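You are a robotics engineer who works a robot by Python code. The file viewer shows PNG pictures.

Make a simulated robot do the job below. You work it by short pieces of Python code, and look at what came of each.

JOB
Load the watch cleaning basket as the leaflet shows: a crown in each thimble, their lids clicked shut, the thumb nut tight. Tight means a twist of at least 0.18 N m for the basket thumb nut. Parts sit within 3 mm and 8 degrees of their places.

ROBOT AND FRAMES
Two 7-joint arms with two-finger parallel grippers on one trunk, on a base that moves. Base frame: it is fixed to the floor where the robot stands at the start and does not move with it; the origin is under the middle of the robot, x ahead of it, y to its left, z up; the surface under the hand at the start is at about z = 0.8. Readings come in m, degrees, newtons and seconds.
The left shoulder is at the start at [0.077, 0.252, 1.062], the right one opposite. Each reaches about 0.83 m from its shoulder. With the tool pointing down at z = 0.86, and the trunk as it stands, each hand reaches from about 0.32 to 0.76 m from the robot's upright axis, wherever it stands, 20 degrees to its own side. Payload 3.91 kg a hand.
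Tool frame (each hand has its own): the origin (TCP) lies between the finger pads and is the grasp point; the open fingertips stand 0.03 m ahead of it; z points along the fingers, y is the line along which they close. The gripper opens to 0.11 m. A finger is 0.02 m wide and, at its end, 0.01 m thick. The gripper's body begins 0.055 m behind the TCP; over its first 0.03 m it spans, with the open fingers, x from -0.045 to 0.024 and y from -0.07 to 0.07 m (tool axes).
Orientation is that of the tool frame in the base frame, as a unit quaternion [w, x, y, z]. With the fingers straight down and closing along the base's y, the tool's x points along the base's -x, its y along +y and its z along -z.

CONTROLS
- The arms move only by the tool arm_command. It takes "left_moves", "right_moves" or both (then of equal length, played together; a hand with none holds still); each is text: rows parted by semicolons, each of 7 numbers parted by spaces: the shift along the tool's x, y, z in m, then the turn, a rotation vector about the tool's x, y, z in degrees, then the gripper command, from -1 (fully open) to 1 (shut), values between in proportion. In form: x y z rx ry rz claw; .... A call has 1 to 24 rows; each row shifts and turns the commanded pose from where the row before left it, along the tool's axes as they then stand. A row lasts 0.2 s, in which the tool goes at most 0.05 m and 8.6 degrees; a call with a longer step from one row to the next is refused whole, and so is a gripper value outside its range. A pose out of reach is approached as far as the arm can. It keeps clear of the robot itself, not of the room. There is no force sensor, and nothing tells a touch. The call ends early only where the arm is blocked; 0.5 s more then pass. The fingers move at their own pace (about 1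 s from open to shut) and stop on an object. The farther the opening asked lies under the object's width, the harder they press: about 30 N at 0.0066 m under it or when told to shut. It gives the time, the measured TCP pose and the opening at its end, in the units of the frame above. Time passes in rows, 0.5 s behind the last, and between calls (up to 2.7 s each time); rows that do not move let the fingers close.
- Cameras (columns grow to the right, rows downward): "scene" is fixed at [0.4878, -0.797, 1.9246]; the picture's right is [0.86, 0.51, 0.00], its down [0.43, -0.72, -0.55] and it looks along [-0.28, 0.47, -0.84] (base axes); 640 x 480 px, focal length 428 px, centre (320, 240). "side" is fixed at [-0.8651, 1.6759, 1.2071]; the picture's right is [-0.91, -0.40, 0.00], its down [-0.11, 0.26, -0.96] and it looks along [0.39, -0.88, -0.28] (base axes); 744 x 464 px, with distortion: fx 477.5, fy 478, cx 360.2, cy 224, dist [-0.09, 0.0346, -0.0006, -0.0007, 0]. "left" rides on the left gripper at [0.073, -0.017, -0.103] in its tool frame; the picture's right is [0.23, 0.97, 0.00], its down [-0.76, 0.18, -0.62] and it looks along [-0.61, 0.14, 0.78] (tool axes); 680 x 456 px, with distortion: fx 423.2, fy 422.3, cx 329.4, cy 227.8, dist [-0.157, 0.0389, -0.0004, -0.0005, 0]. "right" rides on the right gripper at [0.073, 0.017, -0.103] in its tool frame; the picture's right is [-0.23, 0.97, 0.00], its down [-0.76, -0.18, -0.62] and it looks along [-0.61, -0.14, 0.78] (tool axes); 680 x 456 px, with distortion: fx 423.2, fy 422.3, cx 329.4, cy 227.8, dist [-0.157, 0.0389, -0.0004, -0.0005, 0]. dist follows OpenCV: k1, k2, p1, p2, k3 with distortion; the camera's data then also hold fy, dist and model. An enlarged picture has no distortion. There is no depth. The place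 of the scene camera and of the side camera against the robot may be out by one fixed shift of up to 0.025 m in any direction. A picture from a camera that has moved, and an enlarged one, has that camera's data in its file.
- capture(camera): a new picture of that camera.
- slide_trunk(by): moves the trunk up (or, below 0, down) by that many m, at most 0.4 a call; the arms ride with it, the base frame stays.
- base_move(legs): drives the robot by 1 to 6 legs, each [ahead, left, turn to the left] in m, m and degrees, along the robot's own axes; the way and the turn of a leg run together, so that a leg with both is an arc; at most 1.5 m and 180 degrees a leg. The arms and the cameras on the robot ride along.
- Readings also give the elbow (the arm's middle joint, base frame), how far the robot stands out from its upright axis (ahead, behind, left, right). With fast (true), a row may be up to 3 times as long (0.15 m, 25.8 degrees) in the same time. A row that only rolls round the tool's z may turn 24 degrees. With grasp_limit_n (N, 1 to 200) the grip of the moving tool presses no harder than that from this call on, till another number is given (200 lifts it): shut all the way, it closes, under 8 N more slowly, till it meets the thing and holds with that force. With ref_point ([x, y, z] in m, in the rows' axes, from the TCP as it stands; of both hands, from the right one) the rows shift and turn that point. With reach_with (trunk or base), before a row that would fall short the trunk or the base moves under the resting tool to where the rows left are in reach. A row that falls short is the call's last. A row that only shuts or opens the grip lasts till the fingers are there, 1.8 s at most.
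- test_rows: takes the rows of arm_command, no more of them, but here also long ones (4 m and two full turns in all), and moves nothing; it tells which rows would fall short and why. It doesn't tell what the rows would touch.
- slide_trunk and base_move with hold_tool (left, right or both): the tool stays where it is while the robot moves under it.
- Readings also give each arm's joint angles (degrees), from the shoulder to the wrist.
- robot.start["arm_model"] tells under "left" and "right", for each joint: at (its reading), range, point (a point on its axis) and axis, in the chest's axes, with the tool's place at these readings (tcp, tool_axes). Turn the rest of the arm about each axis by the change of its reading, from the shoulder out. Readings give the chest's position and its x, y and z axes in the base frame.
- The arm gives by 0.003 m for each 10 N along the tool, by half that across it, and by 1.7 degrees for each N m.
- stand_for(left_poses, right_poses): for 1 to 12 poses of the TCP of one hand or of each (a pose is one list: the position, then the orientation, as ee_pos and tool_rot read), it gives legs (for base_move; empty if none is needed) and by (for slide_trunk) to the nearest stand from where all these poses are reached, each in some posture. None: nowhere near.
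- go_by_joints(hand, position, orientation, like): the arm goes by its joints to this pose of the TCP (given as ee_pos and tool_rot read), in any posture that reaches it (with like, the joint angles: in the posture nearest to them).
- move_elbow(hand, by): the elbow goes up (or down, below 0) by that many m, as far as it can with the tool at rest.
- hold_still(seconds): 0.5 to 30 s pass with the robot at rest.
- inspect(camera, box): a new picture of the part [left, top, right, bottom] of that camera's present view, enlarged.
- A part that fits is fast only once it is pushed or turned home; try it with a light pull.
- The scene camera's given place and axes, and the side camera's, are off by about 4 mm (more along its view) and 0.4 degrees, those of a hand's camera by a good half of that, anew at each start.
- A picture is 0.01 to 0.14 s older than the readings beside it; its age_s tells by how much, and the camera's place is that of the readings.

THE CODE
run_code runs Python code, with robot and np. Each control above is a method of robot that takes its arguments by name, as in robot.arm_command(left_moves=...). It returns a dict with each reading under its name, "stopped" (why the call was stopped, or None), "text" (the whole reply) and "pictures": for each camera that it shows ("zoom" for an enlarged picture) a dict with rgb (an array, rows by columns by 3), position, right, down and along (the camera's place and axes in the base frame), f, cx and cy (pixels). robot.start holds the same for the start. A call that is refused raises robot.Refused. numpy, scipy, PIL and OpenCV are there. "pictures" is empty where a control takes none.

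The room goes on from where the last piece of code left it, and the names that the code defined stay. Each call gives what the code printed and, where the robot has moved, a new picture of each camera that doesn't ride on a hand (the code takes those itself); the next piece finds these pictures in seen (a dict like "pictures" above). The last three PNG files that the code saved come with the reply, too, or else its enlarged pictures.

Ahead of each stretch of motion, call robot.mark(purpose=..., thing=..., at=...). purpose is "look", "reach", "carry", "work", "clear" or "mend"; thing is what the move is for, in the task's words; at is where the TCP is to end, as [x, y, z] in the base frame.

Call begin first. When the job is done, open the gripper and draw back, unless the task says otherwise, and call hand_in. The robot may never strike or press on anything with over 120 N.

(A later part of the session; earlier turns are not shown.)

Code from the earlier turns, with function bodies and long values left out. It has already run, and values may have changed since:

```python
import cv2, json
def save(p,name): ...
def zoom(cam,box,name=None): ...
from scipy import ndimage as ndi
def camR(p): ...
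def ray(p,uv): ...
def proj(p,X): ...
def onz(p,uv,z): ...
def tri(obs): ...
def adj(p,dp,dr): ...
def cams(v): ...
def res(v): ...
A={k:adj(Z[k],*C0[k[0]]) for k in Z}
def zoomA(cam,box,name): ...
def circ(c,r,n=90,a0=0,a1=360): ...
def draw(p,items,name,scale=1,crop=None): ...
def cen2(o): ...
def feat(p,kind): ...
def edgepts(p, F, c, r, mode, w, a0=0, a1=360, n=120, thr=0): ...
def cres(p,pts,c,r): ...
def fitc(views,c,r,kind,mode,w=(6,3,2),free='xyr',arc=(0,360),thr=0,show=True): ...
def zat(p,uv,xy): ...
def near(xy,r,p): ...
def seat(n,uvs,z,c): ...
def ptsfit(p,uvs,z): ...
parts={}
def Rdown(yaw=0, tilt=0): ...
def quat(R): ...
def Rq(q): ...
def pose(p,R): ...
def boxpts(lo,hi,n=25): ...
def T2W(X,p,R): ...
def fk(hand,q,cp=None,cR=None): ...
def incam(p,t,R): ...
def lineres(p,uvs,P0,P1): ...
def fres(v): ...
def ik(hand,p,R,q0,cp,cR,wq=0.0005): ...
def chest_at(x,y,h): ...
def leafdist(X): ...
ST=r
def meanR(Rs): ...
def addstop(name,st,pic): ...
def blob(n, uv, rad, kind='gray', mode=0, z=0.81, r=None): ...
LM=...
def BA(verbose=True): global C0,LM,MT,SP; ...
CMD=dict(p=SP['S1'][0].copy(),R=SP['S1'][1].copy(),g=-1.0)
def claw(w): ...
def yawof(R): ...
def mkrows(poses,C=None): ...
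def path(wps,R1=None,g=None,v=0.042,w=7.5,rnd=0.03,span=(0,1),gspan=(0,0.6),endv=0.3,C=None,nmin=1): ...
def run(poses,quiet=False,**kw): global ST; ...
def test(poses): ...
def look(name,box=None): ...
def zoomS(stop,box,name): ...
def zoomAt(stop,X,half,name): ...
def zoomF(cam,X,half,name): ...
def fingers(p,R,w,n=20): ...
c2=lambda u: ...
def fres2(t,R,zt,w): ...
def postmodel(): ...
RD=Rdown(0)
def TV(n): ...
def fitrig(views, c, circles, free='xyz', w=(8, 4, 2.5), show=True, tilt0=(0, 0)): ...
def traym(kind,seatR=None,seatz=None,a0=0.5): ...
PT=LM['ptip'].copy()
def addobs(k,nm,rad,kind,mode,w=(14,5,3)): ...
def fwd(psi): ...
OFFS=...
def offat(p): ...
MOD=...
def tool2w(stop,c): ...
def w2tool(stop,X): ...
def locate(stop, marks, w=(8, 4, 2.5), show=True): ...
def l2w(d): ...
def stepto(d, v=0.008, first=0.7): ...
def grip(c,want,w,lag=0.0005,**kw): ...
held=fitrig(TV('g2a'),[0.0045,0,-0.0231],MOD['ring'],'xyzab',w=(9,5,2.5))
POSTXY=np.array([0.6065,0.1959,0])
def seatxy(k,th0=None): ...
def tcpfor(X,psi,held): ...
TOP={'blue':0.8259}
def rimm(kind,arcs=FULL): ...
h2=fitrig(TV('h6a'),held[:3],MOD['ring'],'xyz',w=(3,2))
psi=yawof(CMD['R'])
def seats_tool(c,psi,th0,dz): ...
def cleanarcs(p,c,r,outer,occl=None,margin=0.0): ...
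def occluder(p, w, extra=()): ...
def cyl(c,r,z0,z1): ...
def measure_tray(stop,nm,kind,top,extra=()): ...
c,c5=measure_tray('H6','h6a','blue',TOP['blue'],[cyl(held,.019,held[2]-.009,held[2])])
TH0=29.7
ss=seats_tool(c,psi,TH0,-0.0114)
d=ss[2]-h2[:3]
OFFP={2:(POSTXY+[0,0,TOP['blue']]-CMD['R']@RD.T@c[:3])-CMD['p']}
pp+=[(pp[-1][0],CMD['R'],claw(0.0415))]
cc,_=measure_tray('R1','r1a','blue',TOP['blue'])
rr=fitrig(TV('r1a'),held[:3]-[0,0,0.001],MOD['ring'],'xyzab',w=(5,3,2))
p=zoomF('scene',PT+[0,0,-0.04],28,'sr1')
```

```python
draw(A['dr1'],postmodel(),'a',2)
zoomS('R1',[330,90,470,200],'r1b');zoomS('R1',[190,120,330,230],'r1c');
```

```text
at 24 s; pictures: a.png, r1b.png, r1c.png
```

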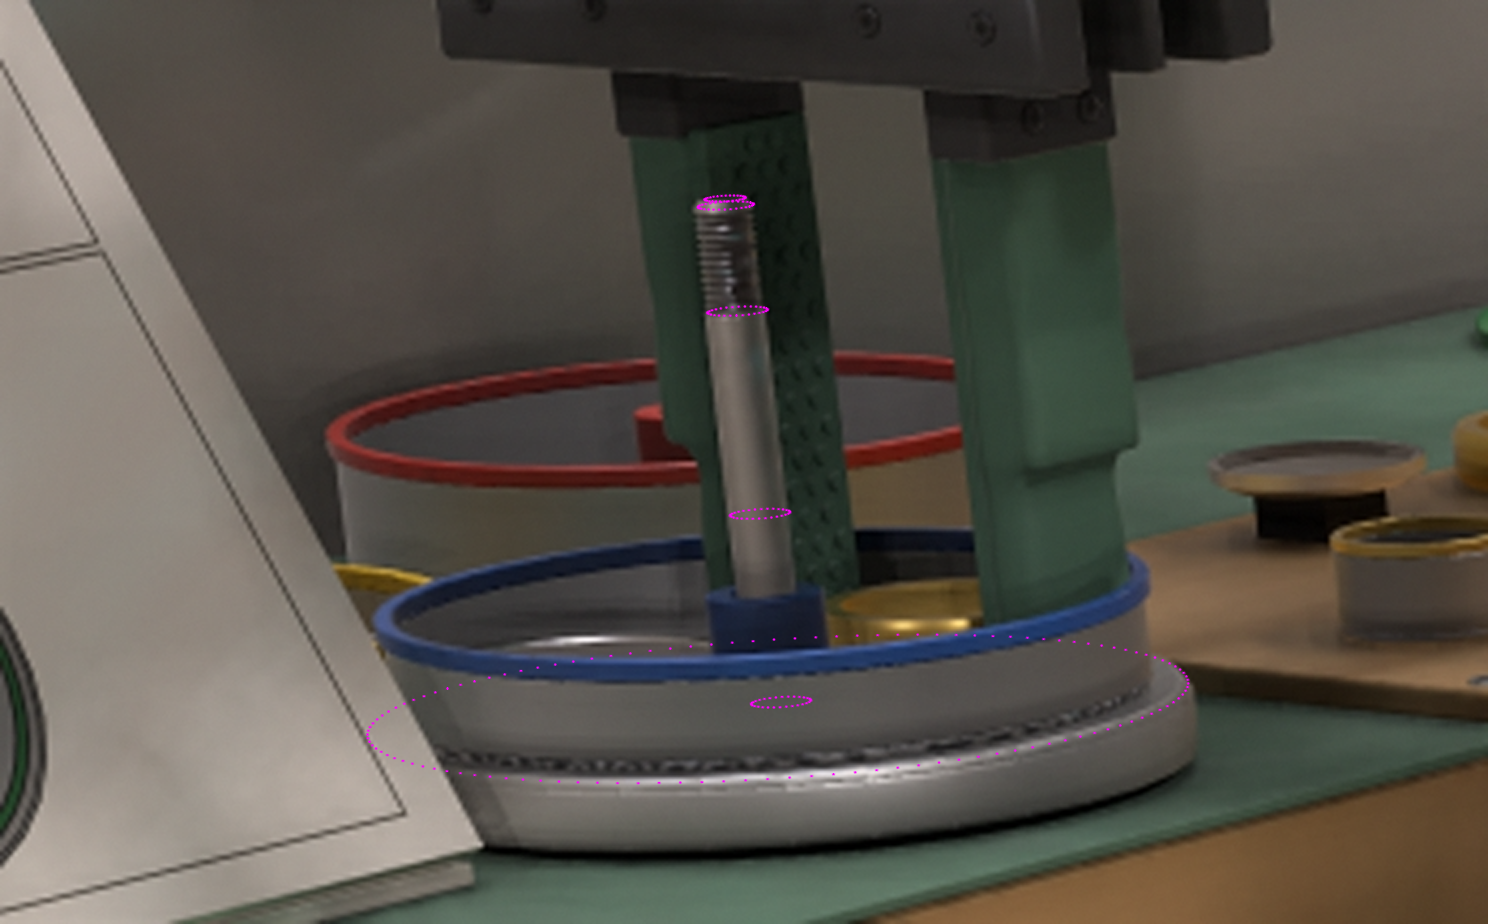

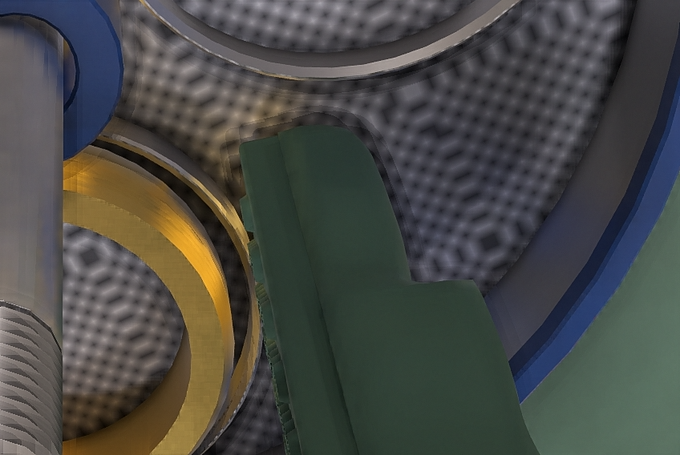

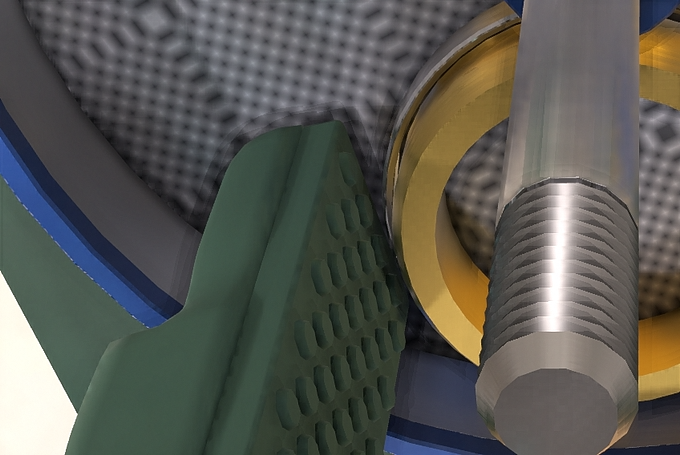

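```python
robot.mark(purpose='clear',thing='gold ring 1',at=list(CMD['p']+[0,0,0.022]))
p0=CMD['p'].copy()
run([(p0+[0,0,d],CMD['R'],CMD['g']) for d in (0.004,0.012,0.022)]);look('R2');zoomS('R2',[150,0,510,260],'r2a')
cc,_=measure_tray('R2','r2a','blue',TOP['blue'])
p=zoomF('side',PT+[0,0,-0.04],24,'dr3');fitc([A['dr3']],[0.6084,0.19517,0.824],0.0509,'blue','r',w=(12,5,4),free='xz',thr=12);
v=fitc([A['r2a']],LM['scrD'],0.003,'sat',1,w=(9,4,3),free='xy',show=False);print('screw D seen at',v[:3]*1000,'map',LM['scrD']*1000)
```

```text
t 24.9 rows 3 cmd [605.1 170.5 867.8] yaw -90.0 err [0.5 1.5 0.5] [-0.  0. -0.] w 0.0421 q [121.2, 33.8, -89.3, 107.3, -90.8, 90.5, 12.1] elb [0.6407, -0.1367, 1.0592] stop None
R2 picpose-cmd [-0.4 -0.2 -0.8] [-0.23 -0.08  0.01]
   rig [-24.26   1.63 -41.59] tilt/yaw [0. 0. 0.] n 67 med 0.23
   rig [-24.06   1.67 -41.53] tilt/yaw [-0.12  0.46  0.  ] n 67 med 0.15
   tray in world by readings [606.84 195.32 826.  ] [(0, 18), (54, 111), (225, 297), (333, 357)]
   fit [607.61 195.17 824.93  50.9 ] n 113 med 0.27
screw D seen at [674.7012 114.8819 803.6521] map [675.2036 115.1299 803.6521]
at 25 s; pictures: scene, side, R2.png, r2a.png, dr3.png
```

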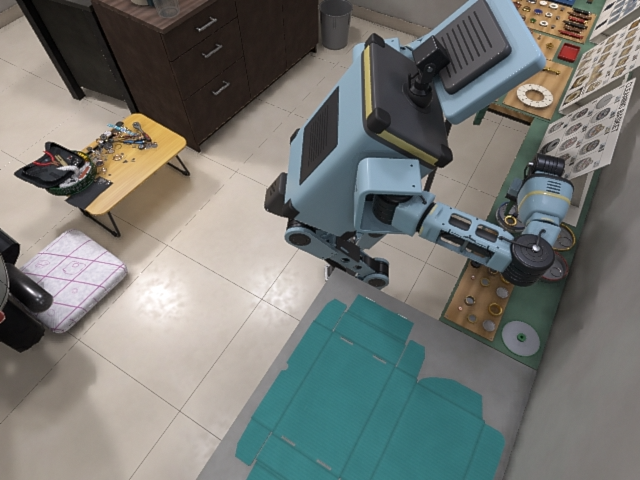

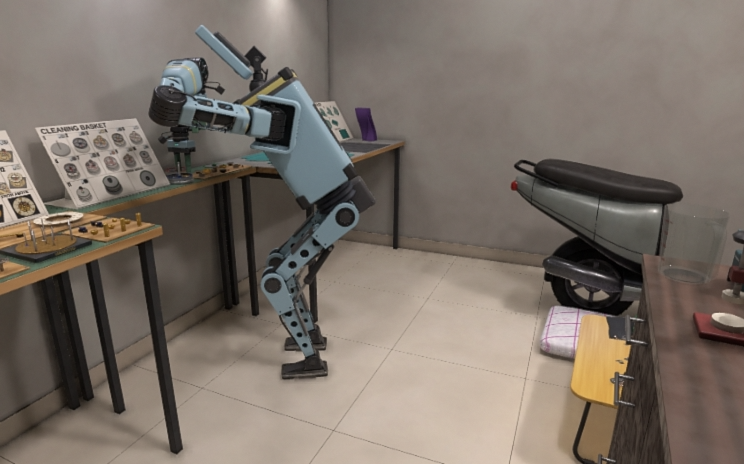

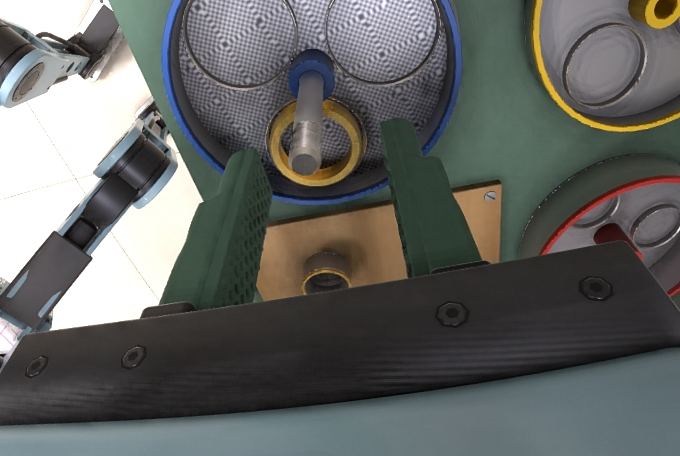

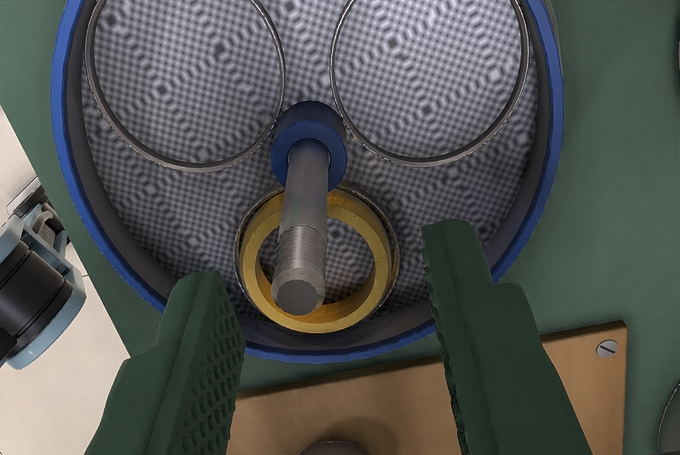

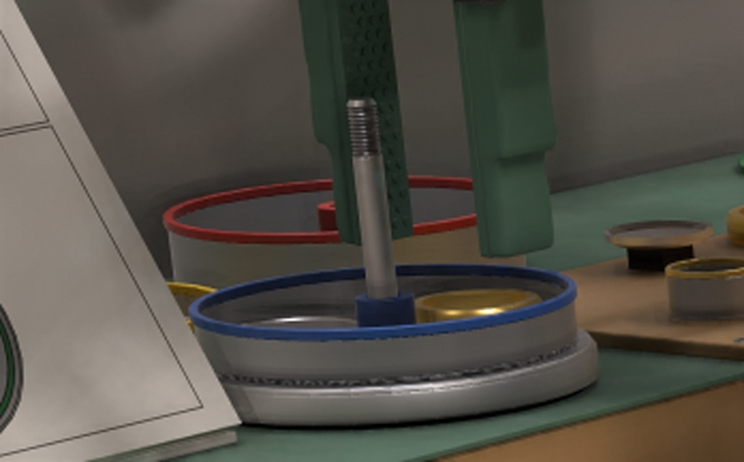

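```python
def seatyaw(nm,c,psi,th0,R,dz,ks=(0,1,2),span=14,show=True,w=None):
    p=TV(nm);G=ndi.gaussian_filter(np.asarray(p['rgb']).astype(float).mean(2),0.7);occ=occluder(p,w or ST['right_width'],[cyl(c,.0085,c[2]-.014,c[2]),cyl(c,.0045,c[2],c[2]+0.056)])
    rs=np.arange(-0.002,0.00201,0.0001);best=[]
    ths=np.arange(th0-span,th0+span+.01,0.25)
    for th in ths:
        sc=0;n=0
        for k in ks:
            s=seats_tool(c,psi,th,dz)[k];X=circ(s,R,360);ok=~occ(X)
            V=np.array([ndi.map_coordinates(G,proj(p,circ(s,R+r,360))[:,::-1].T,order=1) for r in rs])
            V[:,~ok]=np.nan
            for j in range(0,360,30):
                if ok[j:j+30].sum()>20:
                    m=np.nanmean(V[:,j:j+30],1);g=np.abs(np.gradient(m));sc+=g[12:17].max()+g[24:29].max();n+=2
        best.append(sc/max(n,1))
    best=ndi.gaussian_filter1d(np.array(best),2);th=ths[best.argmax()]
    if show: print(nm,'seat yaw',th,'score %.1f median %.1f'%(best.max(),np.median(best)))
    return th
cR1,_=measure_tray('R1','r1a','blue',TOP['blue'])
t6=seatyaw('h6a',c,-90,26,0.02,-0.0115,ks=(0,1),w=0.0344);t1=seatyaw('r1a',cR1,-90,22,0.02,-0.0115,ks=(0,1),w=.04);t2=seatyaw('r2a',cc,-90,22,0.02,-0.0115,ks=(0,1))
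rr=fitrig(TV('r2a'),seats_tool(cc,-90,t2,-0.0049)[2],MOD['ring'],'xyzab',w=(8,5,3,2));print('ring-seat',(rr[:3]-seats_tool(cc,-90,t2,0)[2])*1000)
draw(TV('r2a'),[circ(cc,.05197),circ(cc,.008),circ(rr,.01444),circ(rr,.01742)]+[(circ(s,.02),(255,0,0)) for s in seats_tool(cc,-90,t2,-0.0115)],'a',2)
draw(TV('r1b'),[(circ(s,r),(255,0,0)) for s in seats_tool(cR1,-90,t1,-0.0115) for r in (.0195,.0205)]+[(boxpts((-.01,.02,-.03),(.01,.03,-.0299),30),(255,255,0))],'b',2);
```

```text
rig [-24.18   5.5  -19.41] tilt/yaw [0. 0. 0.] n 81 med 0.26
   rig [-24.36   5.32 -19.43] tilt/yaw [ 0.43 -0.76  0.  ] n 81 med 0.34
   tray in world by readings [607.5  196.13 826.03] [(0, 15), (48, 114), (219, 291), (327, 336), (348, 357)]
h6a seat yaw 30.5 score 11.0 median 2.4
r1a seat yaw 20.0 score 10.0 median 2.1
r2a seat yaw 19.25 score 9.6 median 1.8
   rig [  4.16  -4.34 -47.07] tilt/yaw [-0.07  0.29  0.  ] n 228 med 0.02
ring-seat [-0.075  -0.5595 -5.4738]
at 25 s; pictures: a.png, b.png
```

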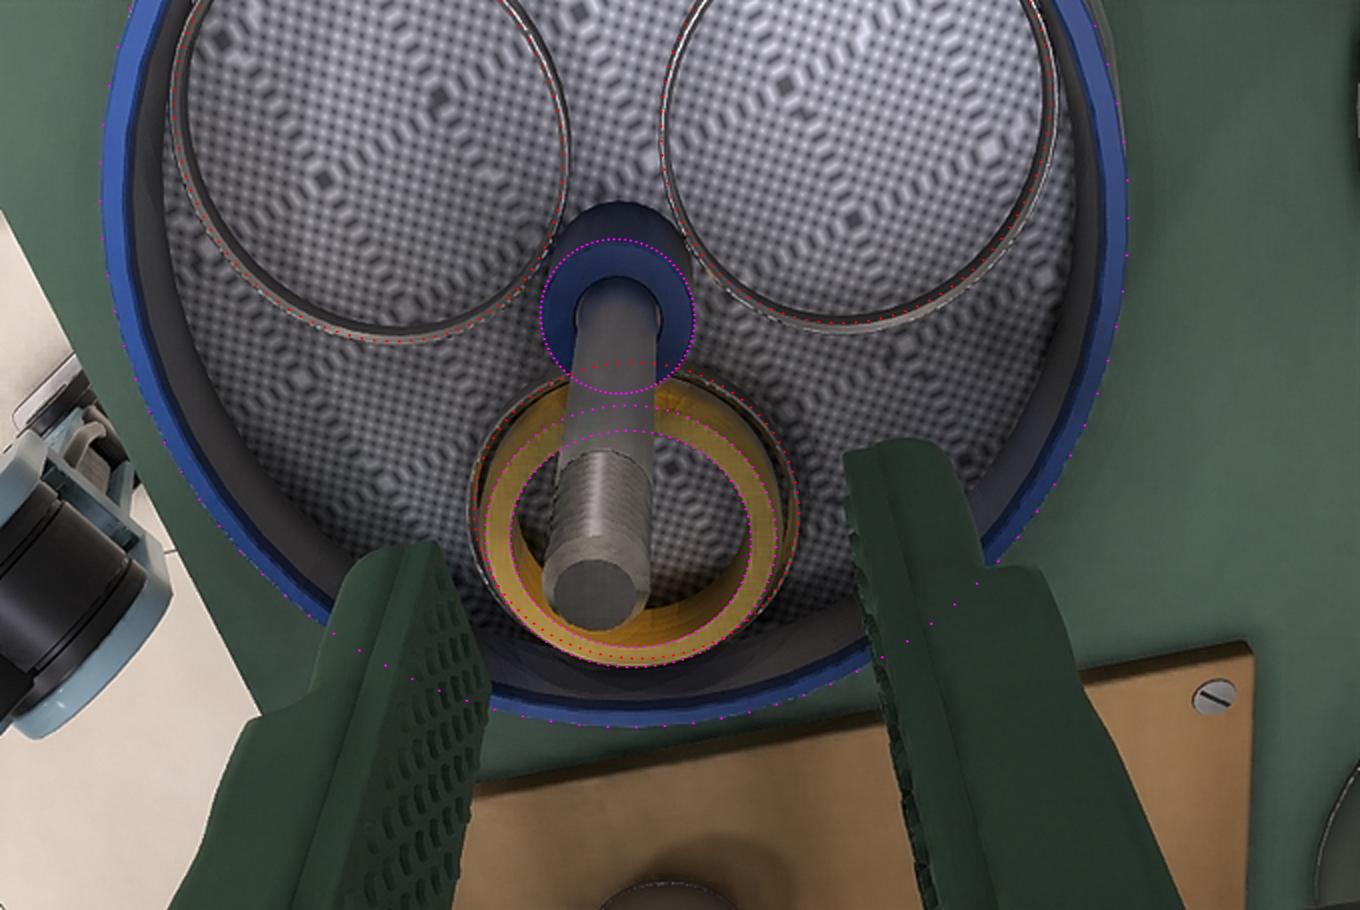

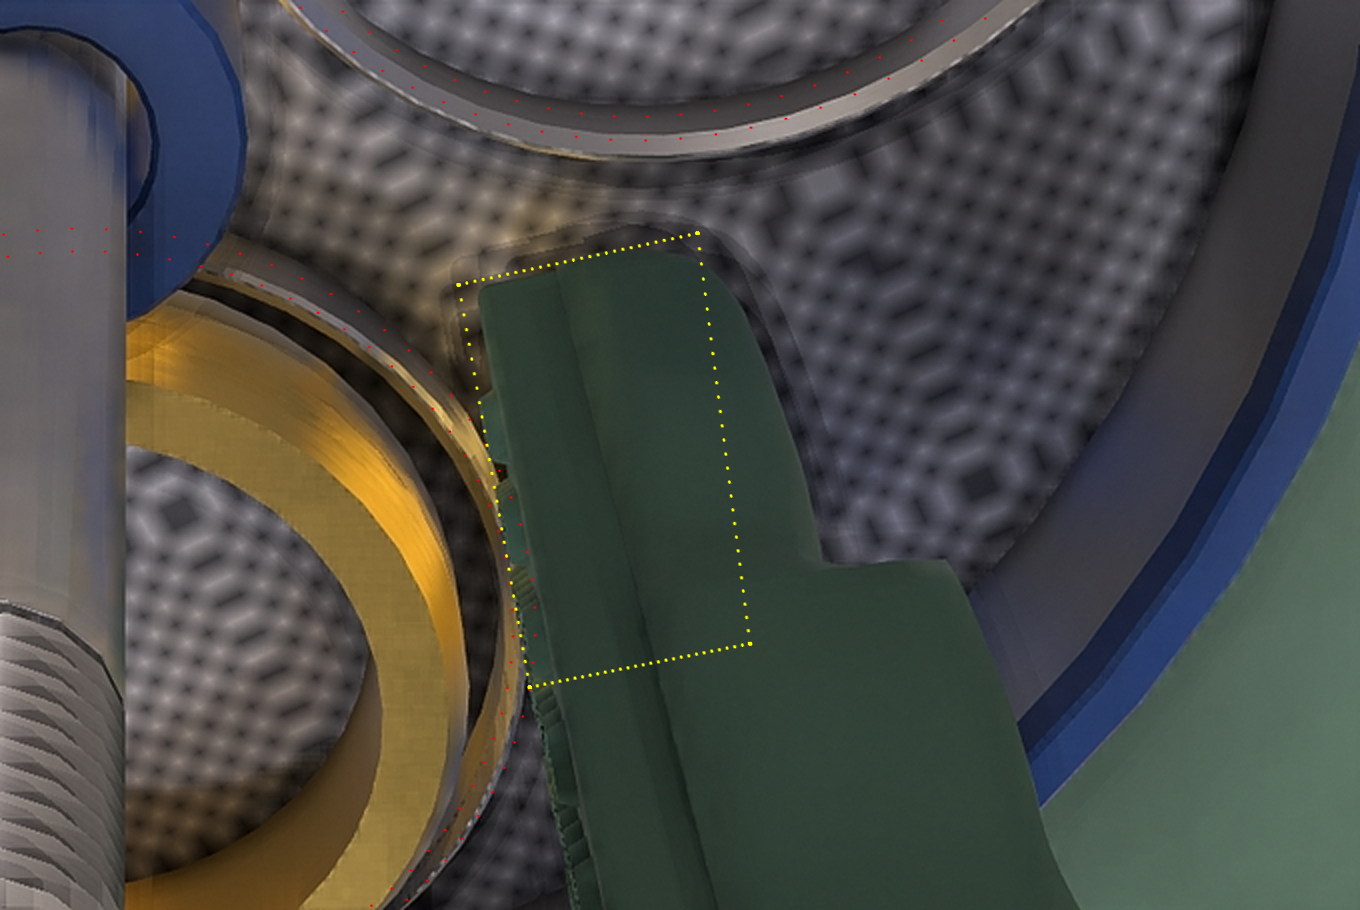

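```python
TH0=18.6;POSTXY=np.array([0.6073,0.1958,0]);PSI={0:TH0,1:TH0-60,2:TH0-120}
EX={0:0.0045,1:-0.0045,2:0.0045}
def reach(name,key,psi,ex,hz,wopen,via,zcruise,rnd=(0.018,0.04),span=(0.1,0.9)):
    tg=parts[key]*[1,1,0]-ex*fwd(psi)+[0,0,hz]
    robot.mark(purpose='reach',thing=name,at=[float(x) for x in tg-[0,0,0.014]])
    tc=tg-offat(tg)
    wp=list(via)+[np.r_[tc[:2],zcruise],tc]
    run(path(wp,Rdown(psi),claw(wopen),rnd=list(rnd)[-(len(wp)-1):],span=span,gspan=(0.25,0.8)))
def part_meas(stop,key,mod,half=80,free='xyz',w=(12,6,2.5),tag='a'):
    nm=stop.lower()+tag;zoomAt(stop,parts[key],half,nm);e=w2tool(stop,parts[key])
    c=fitrig(TV(nm),e,mod,free,w=w);print('   expected',np.round(e*1000,2))
    o=(parts[key]-CMD['R']@RD.T@c[:3])-CMD['p'];print('   off',np.round(o*1000,2));return c,o
reach('gold ring 2','ring2',PSI[1],EX[1],0.85,0.05,[],0.876)
look('H7');c,o=part_meas('H7','ring2',MOD['ring'])
```

```text
t 27.4 rows 11 cmd [659.4 -29.2 850.6] yaw -41.4 err [-1.5  1.8  1. ] [-0.13  0.3  -0.33] w 0.0498 q [118.3, 68.7, -88.7, 120.8, -92.2, 88.7, -57.7] elb [0.5774, -0.3262, 1.048] stop None
H7 picpose-cmd [-2.8  1.4 -0. ] [ 0.04  0.39 -0.19]
   rig [ -1.81   1.25 -38.73] tilt/yaw [0. 0. 0.] n 237 med 0.42
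   expected [ -1.11   1.2  -38.83]
   off [-1.89  1.05  0.39]
at 27 s; pictures: scene, side, H7.png, h7a.png
```

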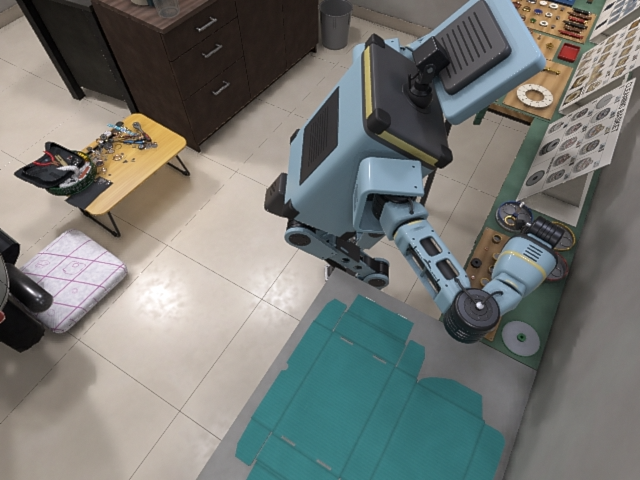

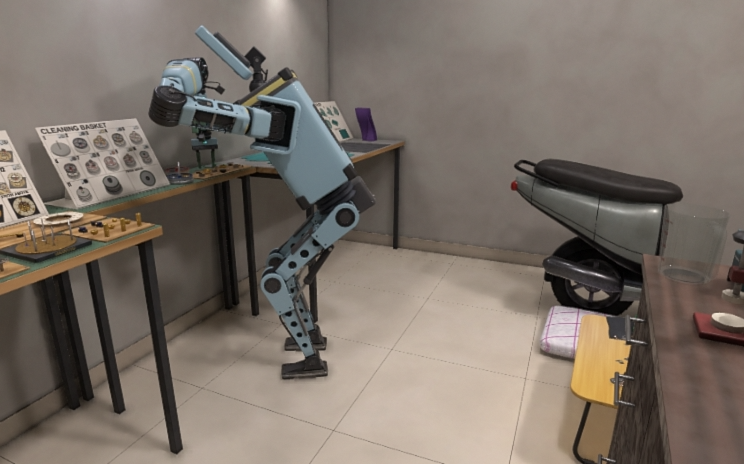

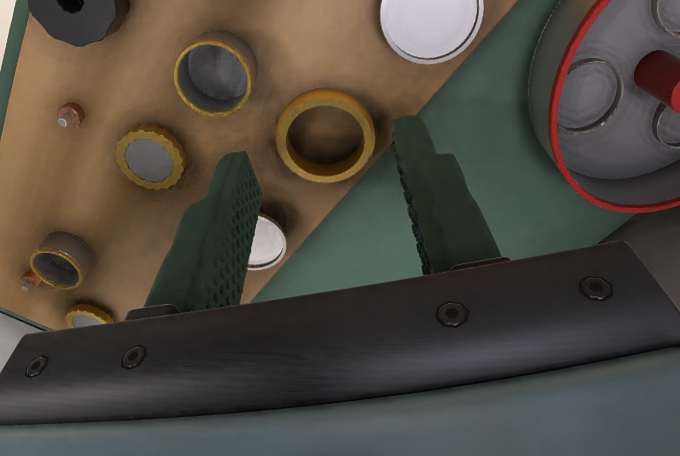

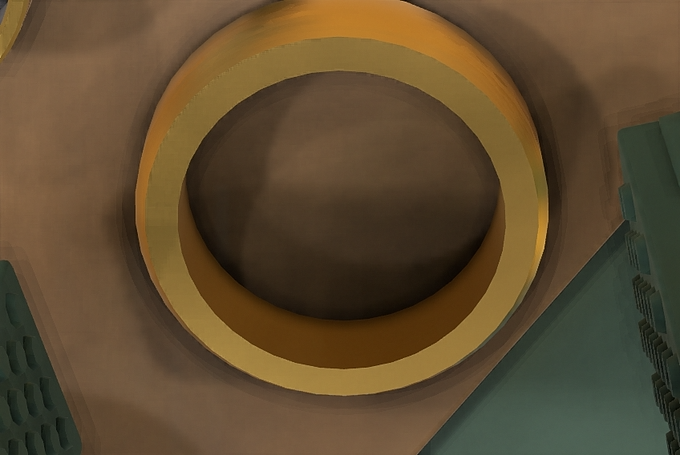

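```python
OFFS.append((parts['ring2'],o))
grip(c,[EX[1],0,-0.0239],0.0325,lag=0);look('G3');zoomAt('G3',parts['ring2'],90,'g3a')
held=fitrig(TV('g3a'),[EX[1],0,-0.0239],MOD['ring'],'xyzab',w=(9,5,2.5))
```

```text
t 29.1 rows 4 cmd [662.3 -30.  835.8] yaw -41.4 err [-0.8  2.3  2. ] [-0.03  0.26 -0.33] w 0.0356 q [117.5, 68.3, -91.0, 119.7, -93.9, 86.3, -58.1] elb [0.5782, -0.3249, 1.05] stop None
G3 picpose-cmd [-2.3  2.6  0.2] [ 0.06  0.08 -0.23]
   rig [ -3.82  -0.01 -23.6 ] tilt/yaw [0.19 0.02 0.  ] n 232 med 0.39
at 29 s; pictures: scene, side, G3.png, g3a.png
```

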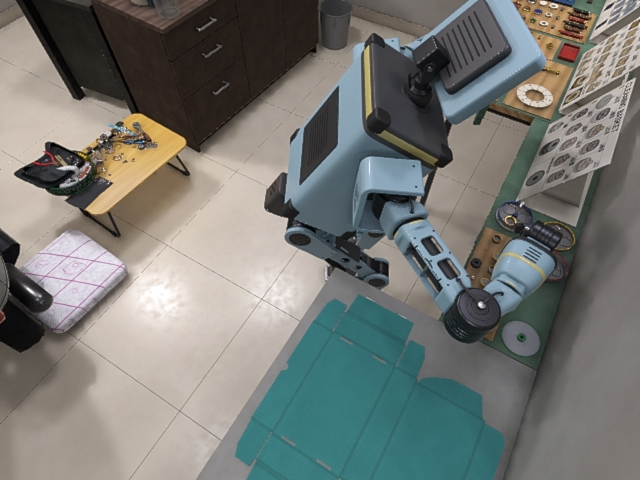

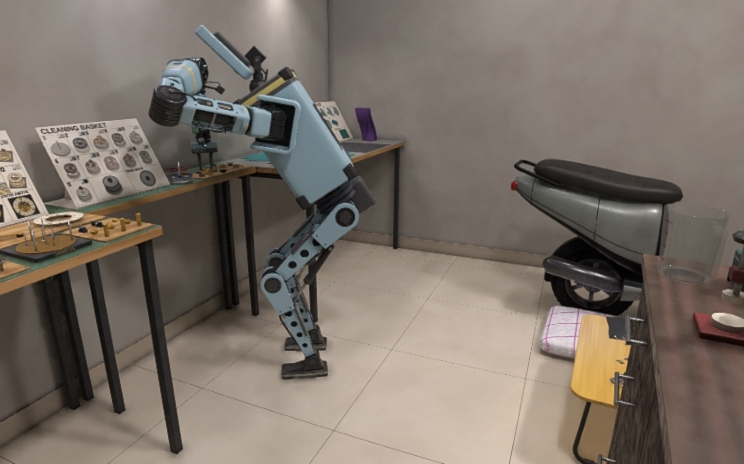

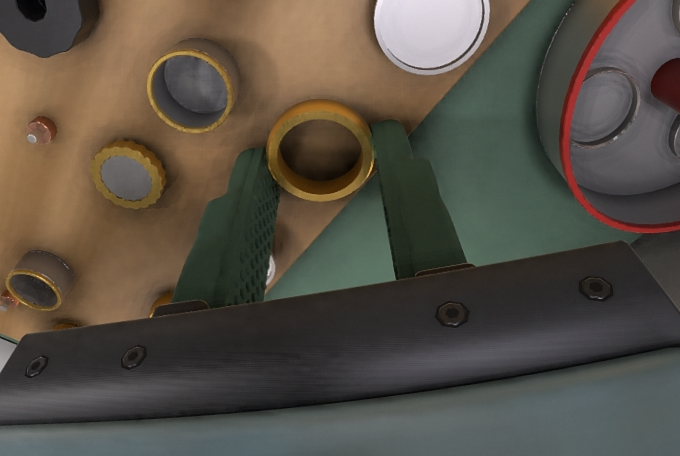

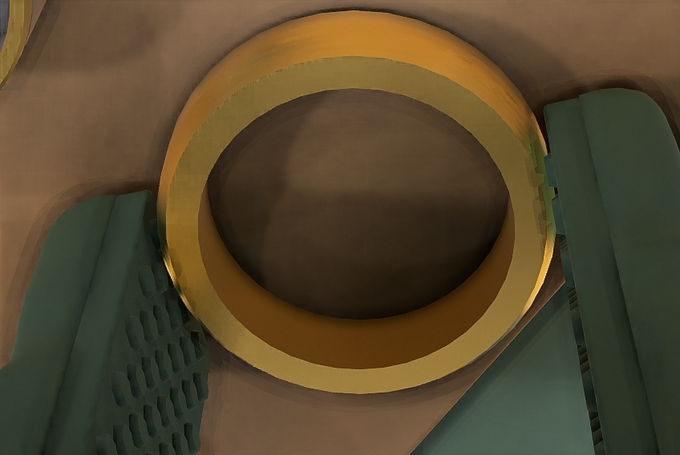

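```python
OFFP={2:np.array([0.0008,0.0008,-0.0005]),1:np.array([0.001,0.0015,-0.0005]),0:np.array([0.0025,0.0022,-0.0005])}
def carry(name,k,held,hz,zcruise,via=(),r0=0.06,r1=0.018,span=(0.12,0.8),psi=None,xy=None):
    psi=PSI[k] if psi is None else psi
    tg=tcpfor(seatxy(k) if xy is None else xy,psi,held)+[0,0,hz]
    robot.mark(purpose='carry',thing=name,at=[float(x) for x in tg-[0,0,0.012]])
    tc=tg-OFFP[k]
    wp=[np.r_[CMD['p'][:2],zcruise]]+list(via)+[np.r_[tc[:2],zcruise],tc]
    run(path(wp,Rdown(psi),rnd=[r0]+[0.04]*len(via)+[r1],span=span))
carry('gold ring 2',1,held,0.861,0.93)
look('H8');zoomS('H8',[130,0,530,300],'h8a')
h2=fitrig(TV('h8a'),held[:3],MOD['ring'],'xyz',w=(3,2))
c,c5=measure_tray('H8','h8a','blue',TOP['blue'],[cyl(held,.019,held[2]-.009,held[2])])
psi=yawof(CMD['R']);th=seatyaw('h8a',c,psi,TH0,0.02,-0.0115,span=5)
ss=seats_tool(c,psi,TH0,-0.0114)
draw(TV('h8a'),[circ(c,.05197),circ(c,.008),circ(h2,.01444),circ(h2,.01742)]+[(circ(s,.02),(255,0,0)) for s in ss],'a',2);print((ss[1]-h2[:3])*1000)
```

```text
t 32.0 rows 12 cmd [587.4 211.  861.5] yaw -41.4 err [ 1.7  1.8 -0.7] [-0.03  0.26 -0.33] w 0.0356 q [121.4, 26.7, -90.2, 102.5, -90.7, 89.5, -33.9] elb [0.6367, -0.0908, 1.0538] stop None
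H8 picpose-cmd [0.8 1.6 0.1] [ 0.05  0.31 -0.18]
   rig [ -3.84  -0.03 -23.75] tilt/yaw [0. 0. 0.] n 223 med 0.22
   rig [ 24.54  -0.36 -35.25] tilt/yaw [0. 0. 0.] n 67 med 0.23
   rig [ 24.52  -0.35 -35.38] tilt/yaw [0.17 0.22 0.  ] n 67 med 0.19
   tray in world by readings [606.56 196.09 825.86] [(66, 111), (225, 249)]
h8a seat yaw 18.6 score 2.7 median 2.1
[ -0.6263  -0.3285 -22.9016]
at 32 s; pictures: scene, side, H8.png, h8a.png, a.png
```

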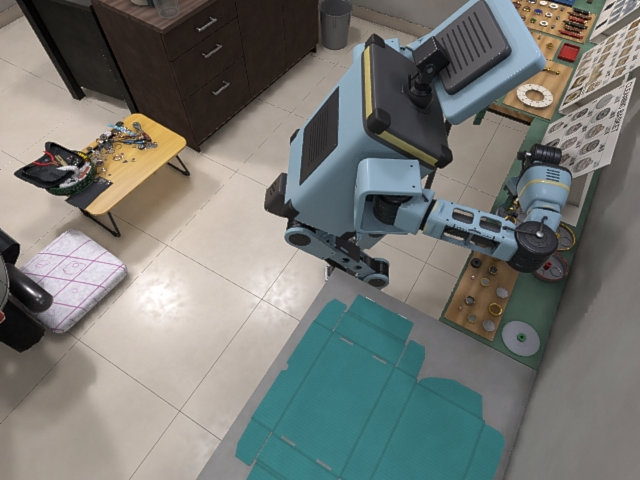

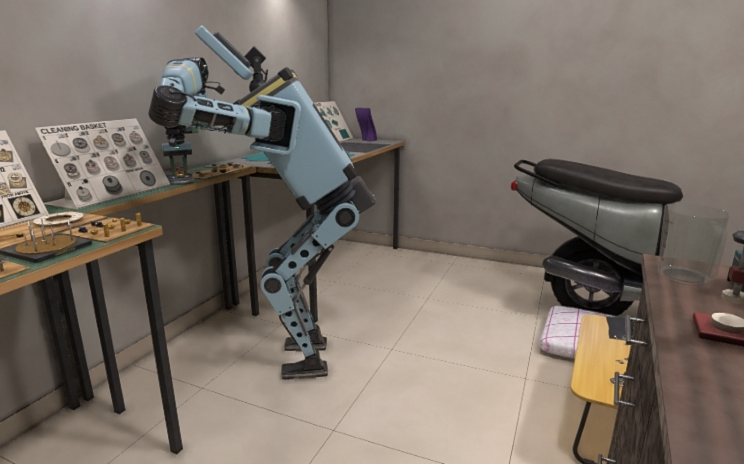

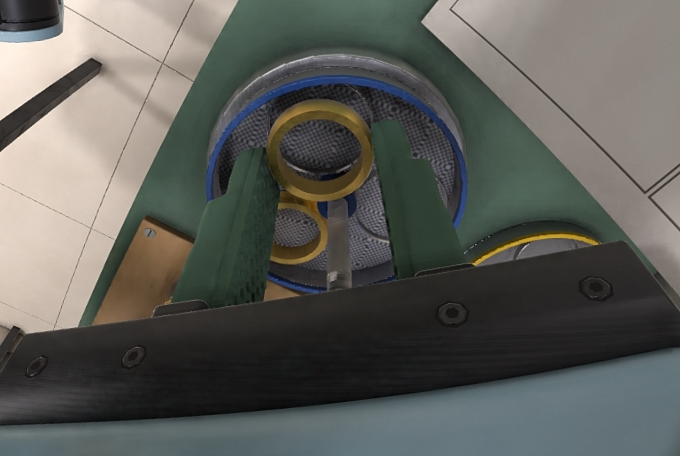

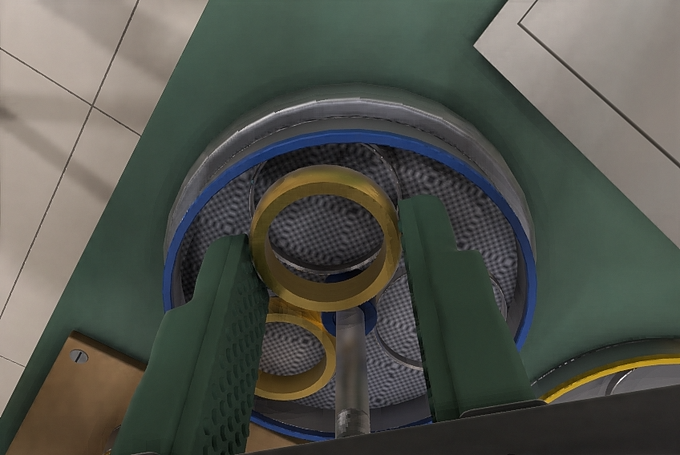

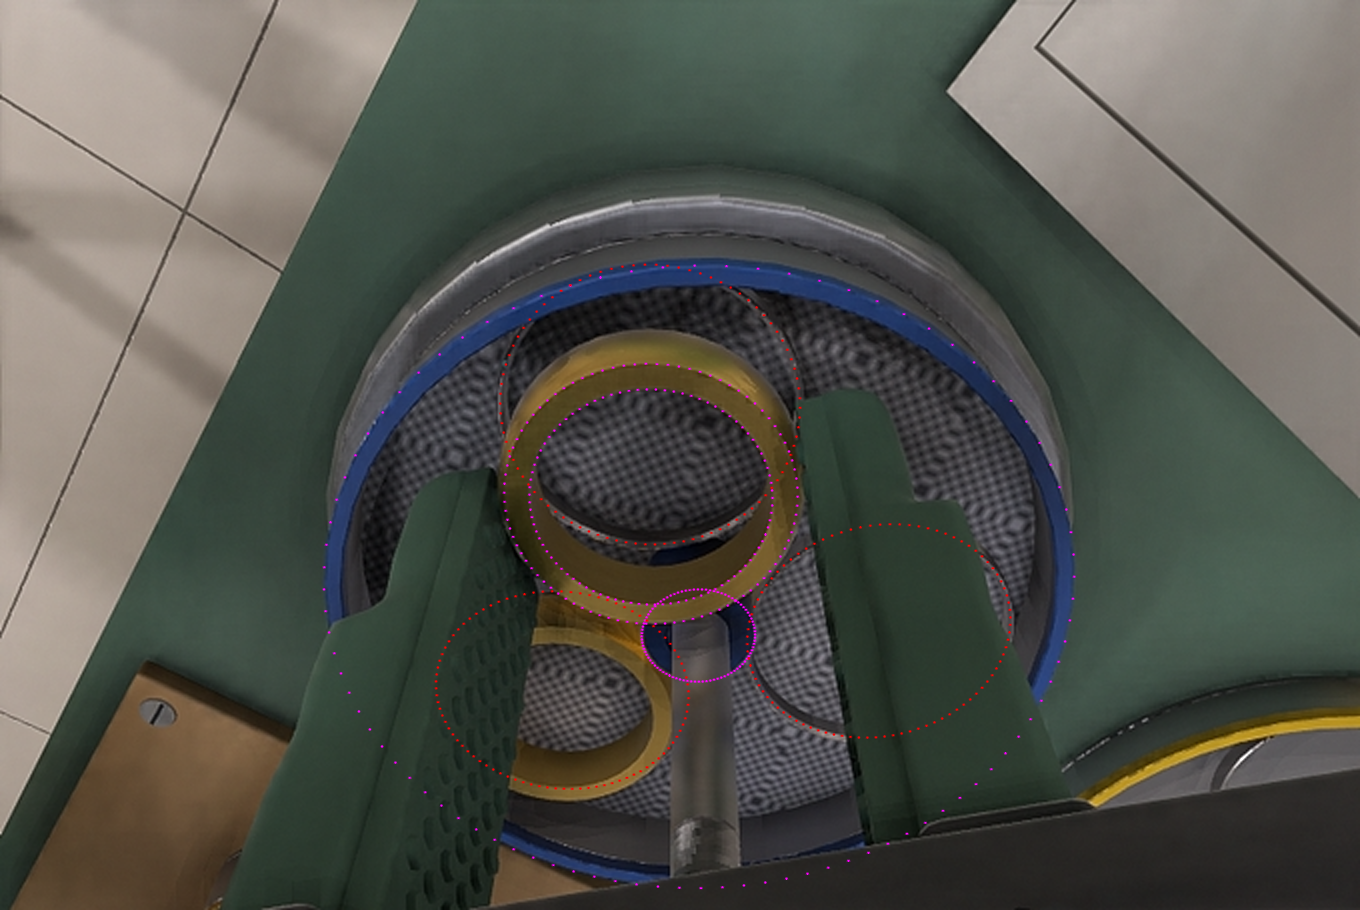

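```python
OFFP[1]=(POSTXY+[0,0,TOP['blue']]-CMD['R']@RD.T@c[:3])-CMD['p'];print(OFFP[1])
d=ss[1]-h2[:3];d[2]=-0.0151
run(stepto(d));look('H9');zoomS('H9',[130,0,530,300],'h9a')
h2=fitrig(TV('h9a'),held[:3],MOD['ring'],'xyz',w=(3,2))
c,c5=measure_tray('H9','h9a','blue',TOP['blue'],[cyl(held,.019,held[2]-.009,held[2])])
ss=seats_tool(c,psi,TH0,-0.0114)
draw(TV('h9a'),[circ(c,.05197),circ(c,.008),circ(h2,.01444),circ(h2,.01742)]+[(circ(s,.02),(255,0,0)) for s in ss],'a',2);print((ss[1]-h2[:3])*1000)
```

```text
[ 0.0017  0.0013 -0.0003]
t 32.9 rows 3 cmd [586.7 211.1 846.4] yaw -41.4 err [1.  2.6 0.8] [ 0.08  0.21 -0.18] w 0.0356 q [120.0, 26.4, -91.0, 102.2, -92.3, 88.4, -33.8] elb [0.6365, -0.0888, 1.0484] stop None
H9 picpose-cmd [1.9 1.1 0.1] [ 0.06  0.15 -0.26]
   rig [ -3.9   -0.02 -23.68] tilt/yaw [0. 0. 0.] n 222 med 0.02
   rig [ 25.7   -0.8  -20.61] tilt/yaw [0. 0. 0.] n 62 med 0.25
   rig [ 25.61  -0.76 -20.86] tilt/yaw [0.26 0.68 0.  ] n 62 med 0.24
   tray in world by readings [606.79 195.34 826.17] [(69, 111), (225, 249)]
[ 0.5987 -0.7879 -8.3348]
at 33 s; pictures: scene, side, H9.png, h9a.png, a.png
```

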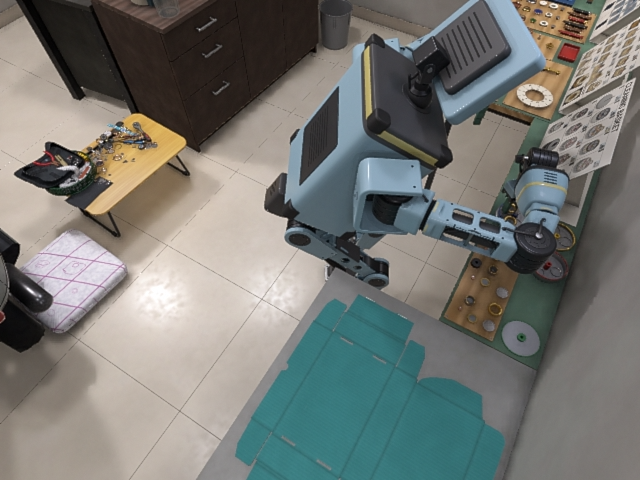

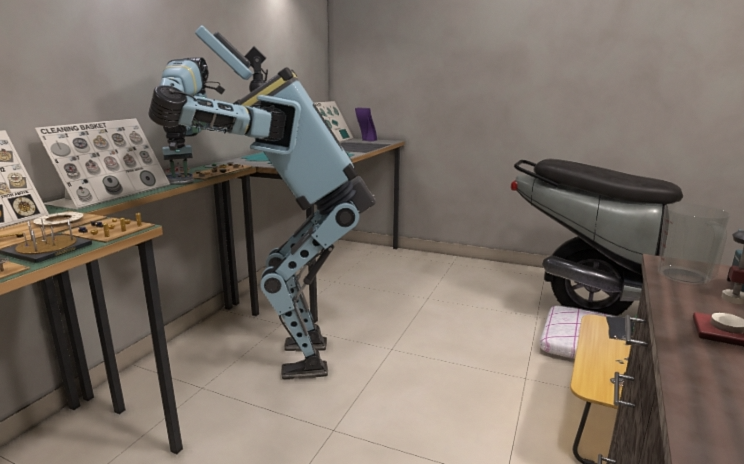

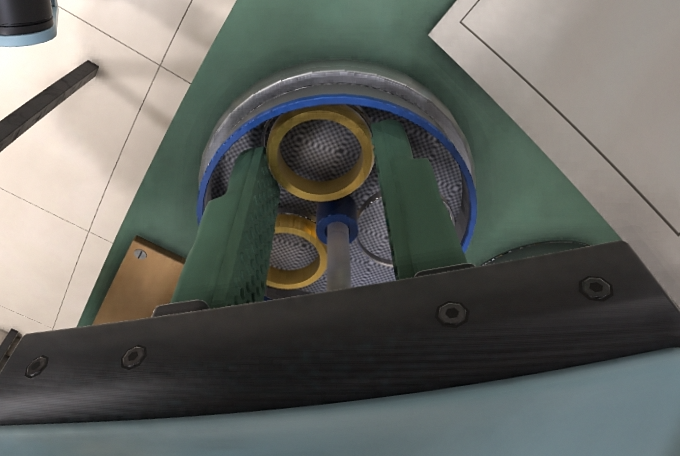

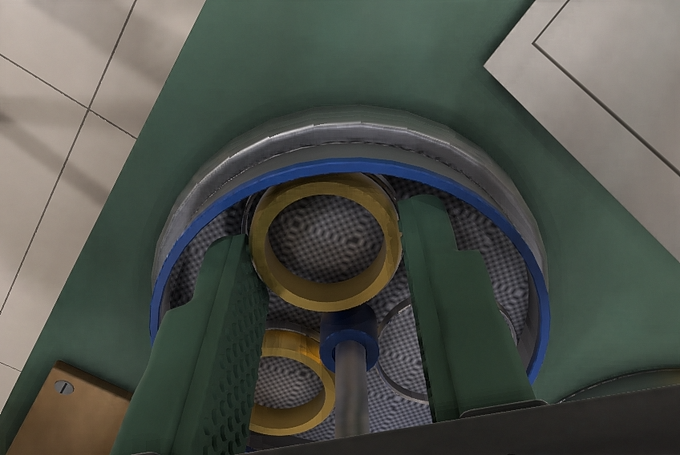

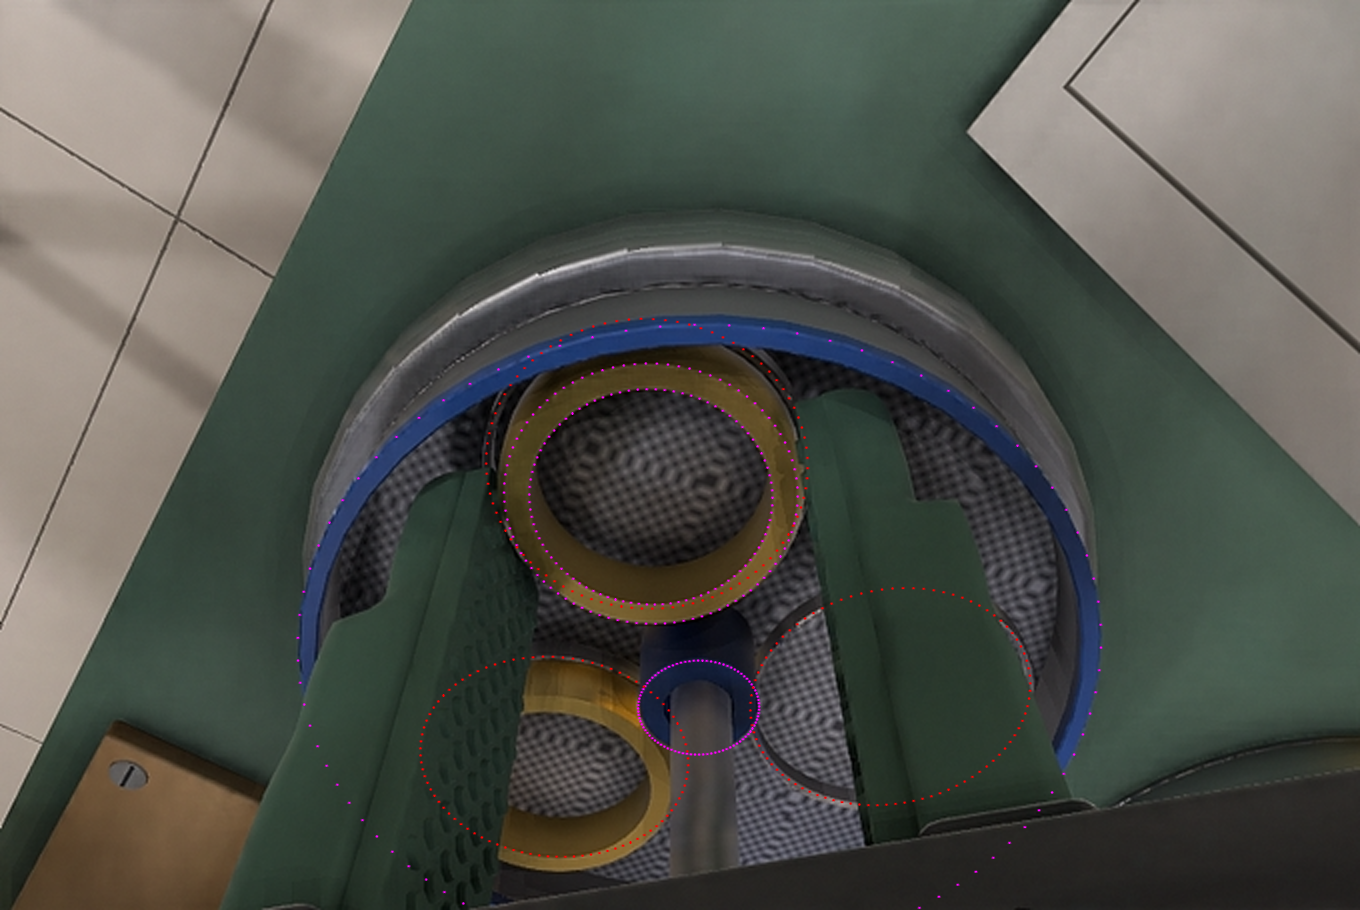

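```python
t1=CMD['p']+l2w([0.0005,-0.0005,-0.0007])
run([(t1,CMD['R'],CMD['g']),(t1,CMD['R'],claw(0.041))]);look('R3');zoomS('R3',[130,0,530,300],'r3a')
c,c5=measure_tray('R3','r3a','blue',TOP['blue'],[cyl(held,.019,held[2]-.009,held[2])])
h2=fitrig(TV('r3a'),held[:3]-[0,0,0.0015],MOD['ring'],'xyzab',w=(6,3,2))
ss=seats_tool(c,psi,TH0,-0.0114)
draw(TV('r3a'),[circ(c,.05197),circ(c,.008),circ(h2,.01444),circ(h2,.01742)]+[(circ(s,.02),(255,0,0)) for s in ss],'a',2);print((h2[:3]-seats_tool(c,psi,TH0,0)[1])*1000)
```

```text
t 33.8 rows 2 cmd [586.8 210.4 845.7] yaw -41.4 err [ 1.4  0.6 -0.7] [ 0.08  0.21 -0.29] w 0.042 q [119.8, 26.6, -91.1, 102.6, -92.6, 88.2, -33.6] elb [0.6396, -0.0936, 1.047] stop None
R3 picpose-cmd [-0.8  1.8 -1.1] [ 0.08  0.2  -0.29]
   rig [ 25.18   0.94 -18.33] tilt/yaw [0. 0. 0.] n 61 med 0.29
   rig [ 25.08   1.   -18.82] tilt/yaw [0.32 1.02 0.  ] n 61 med 0.25
   tray in world by readings [606.43 195.58 826.36] [(75, 114), (228, 234)]
   rig [ -4.48   0.77 -23.83] tilt/yaw [0.14 0.14 0.  ] n 222 med 0.04
[-0.6576 -0.1656 -5.499 ]
at 34 s; pictures: scene, side, R3.png, r3a.png, a.png
```

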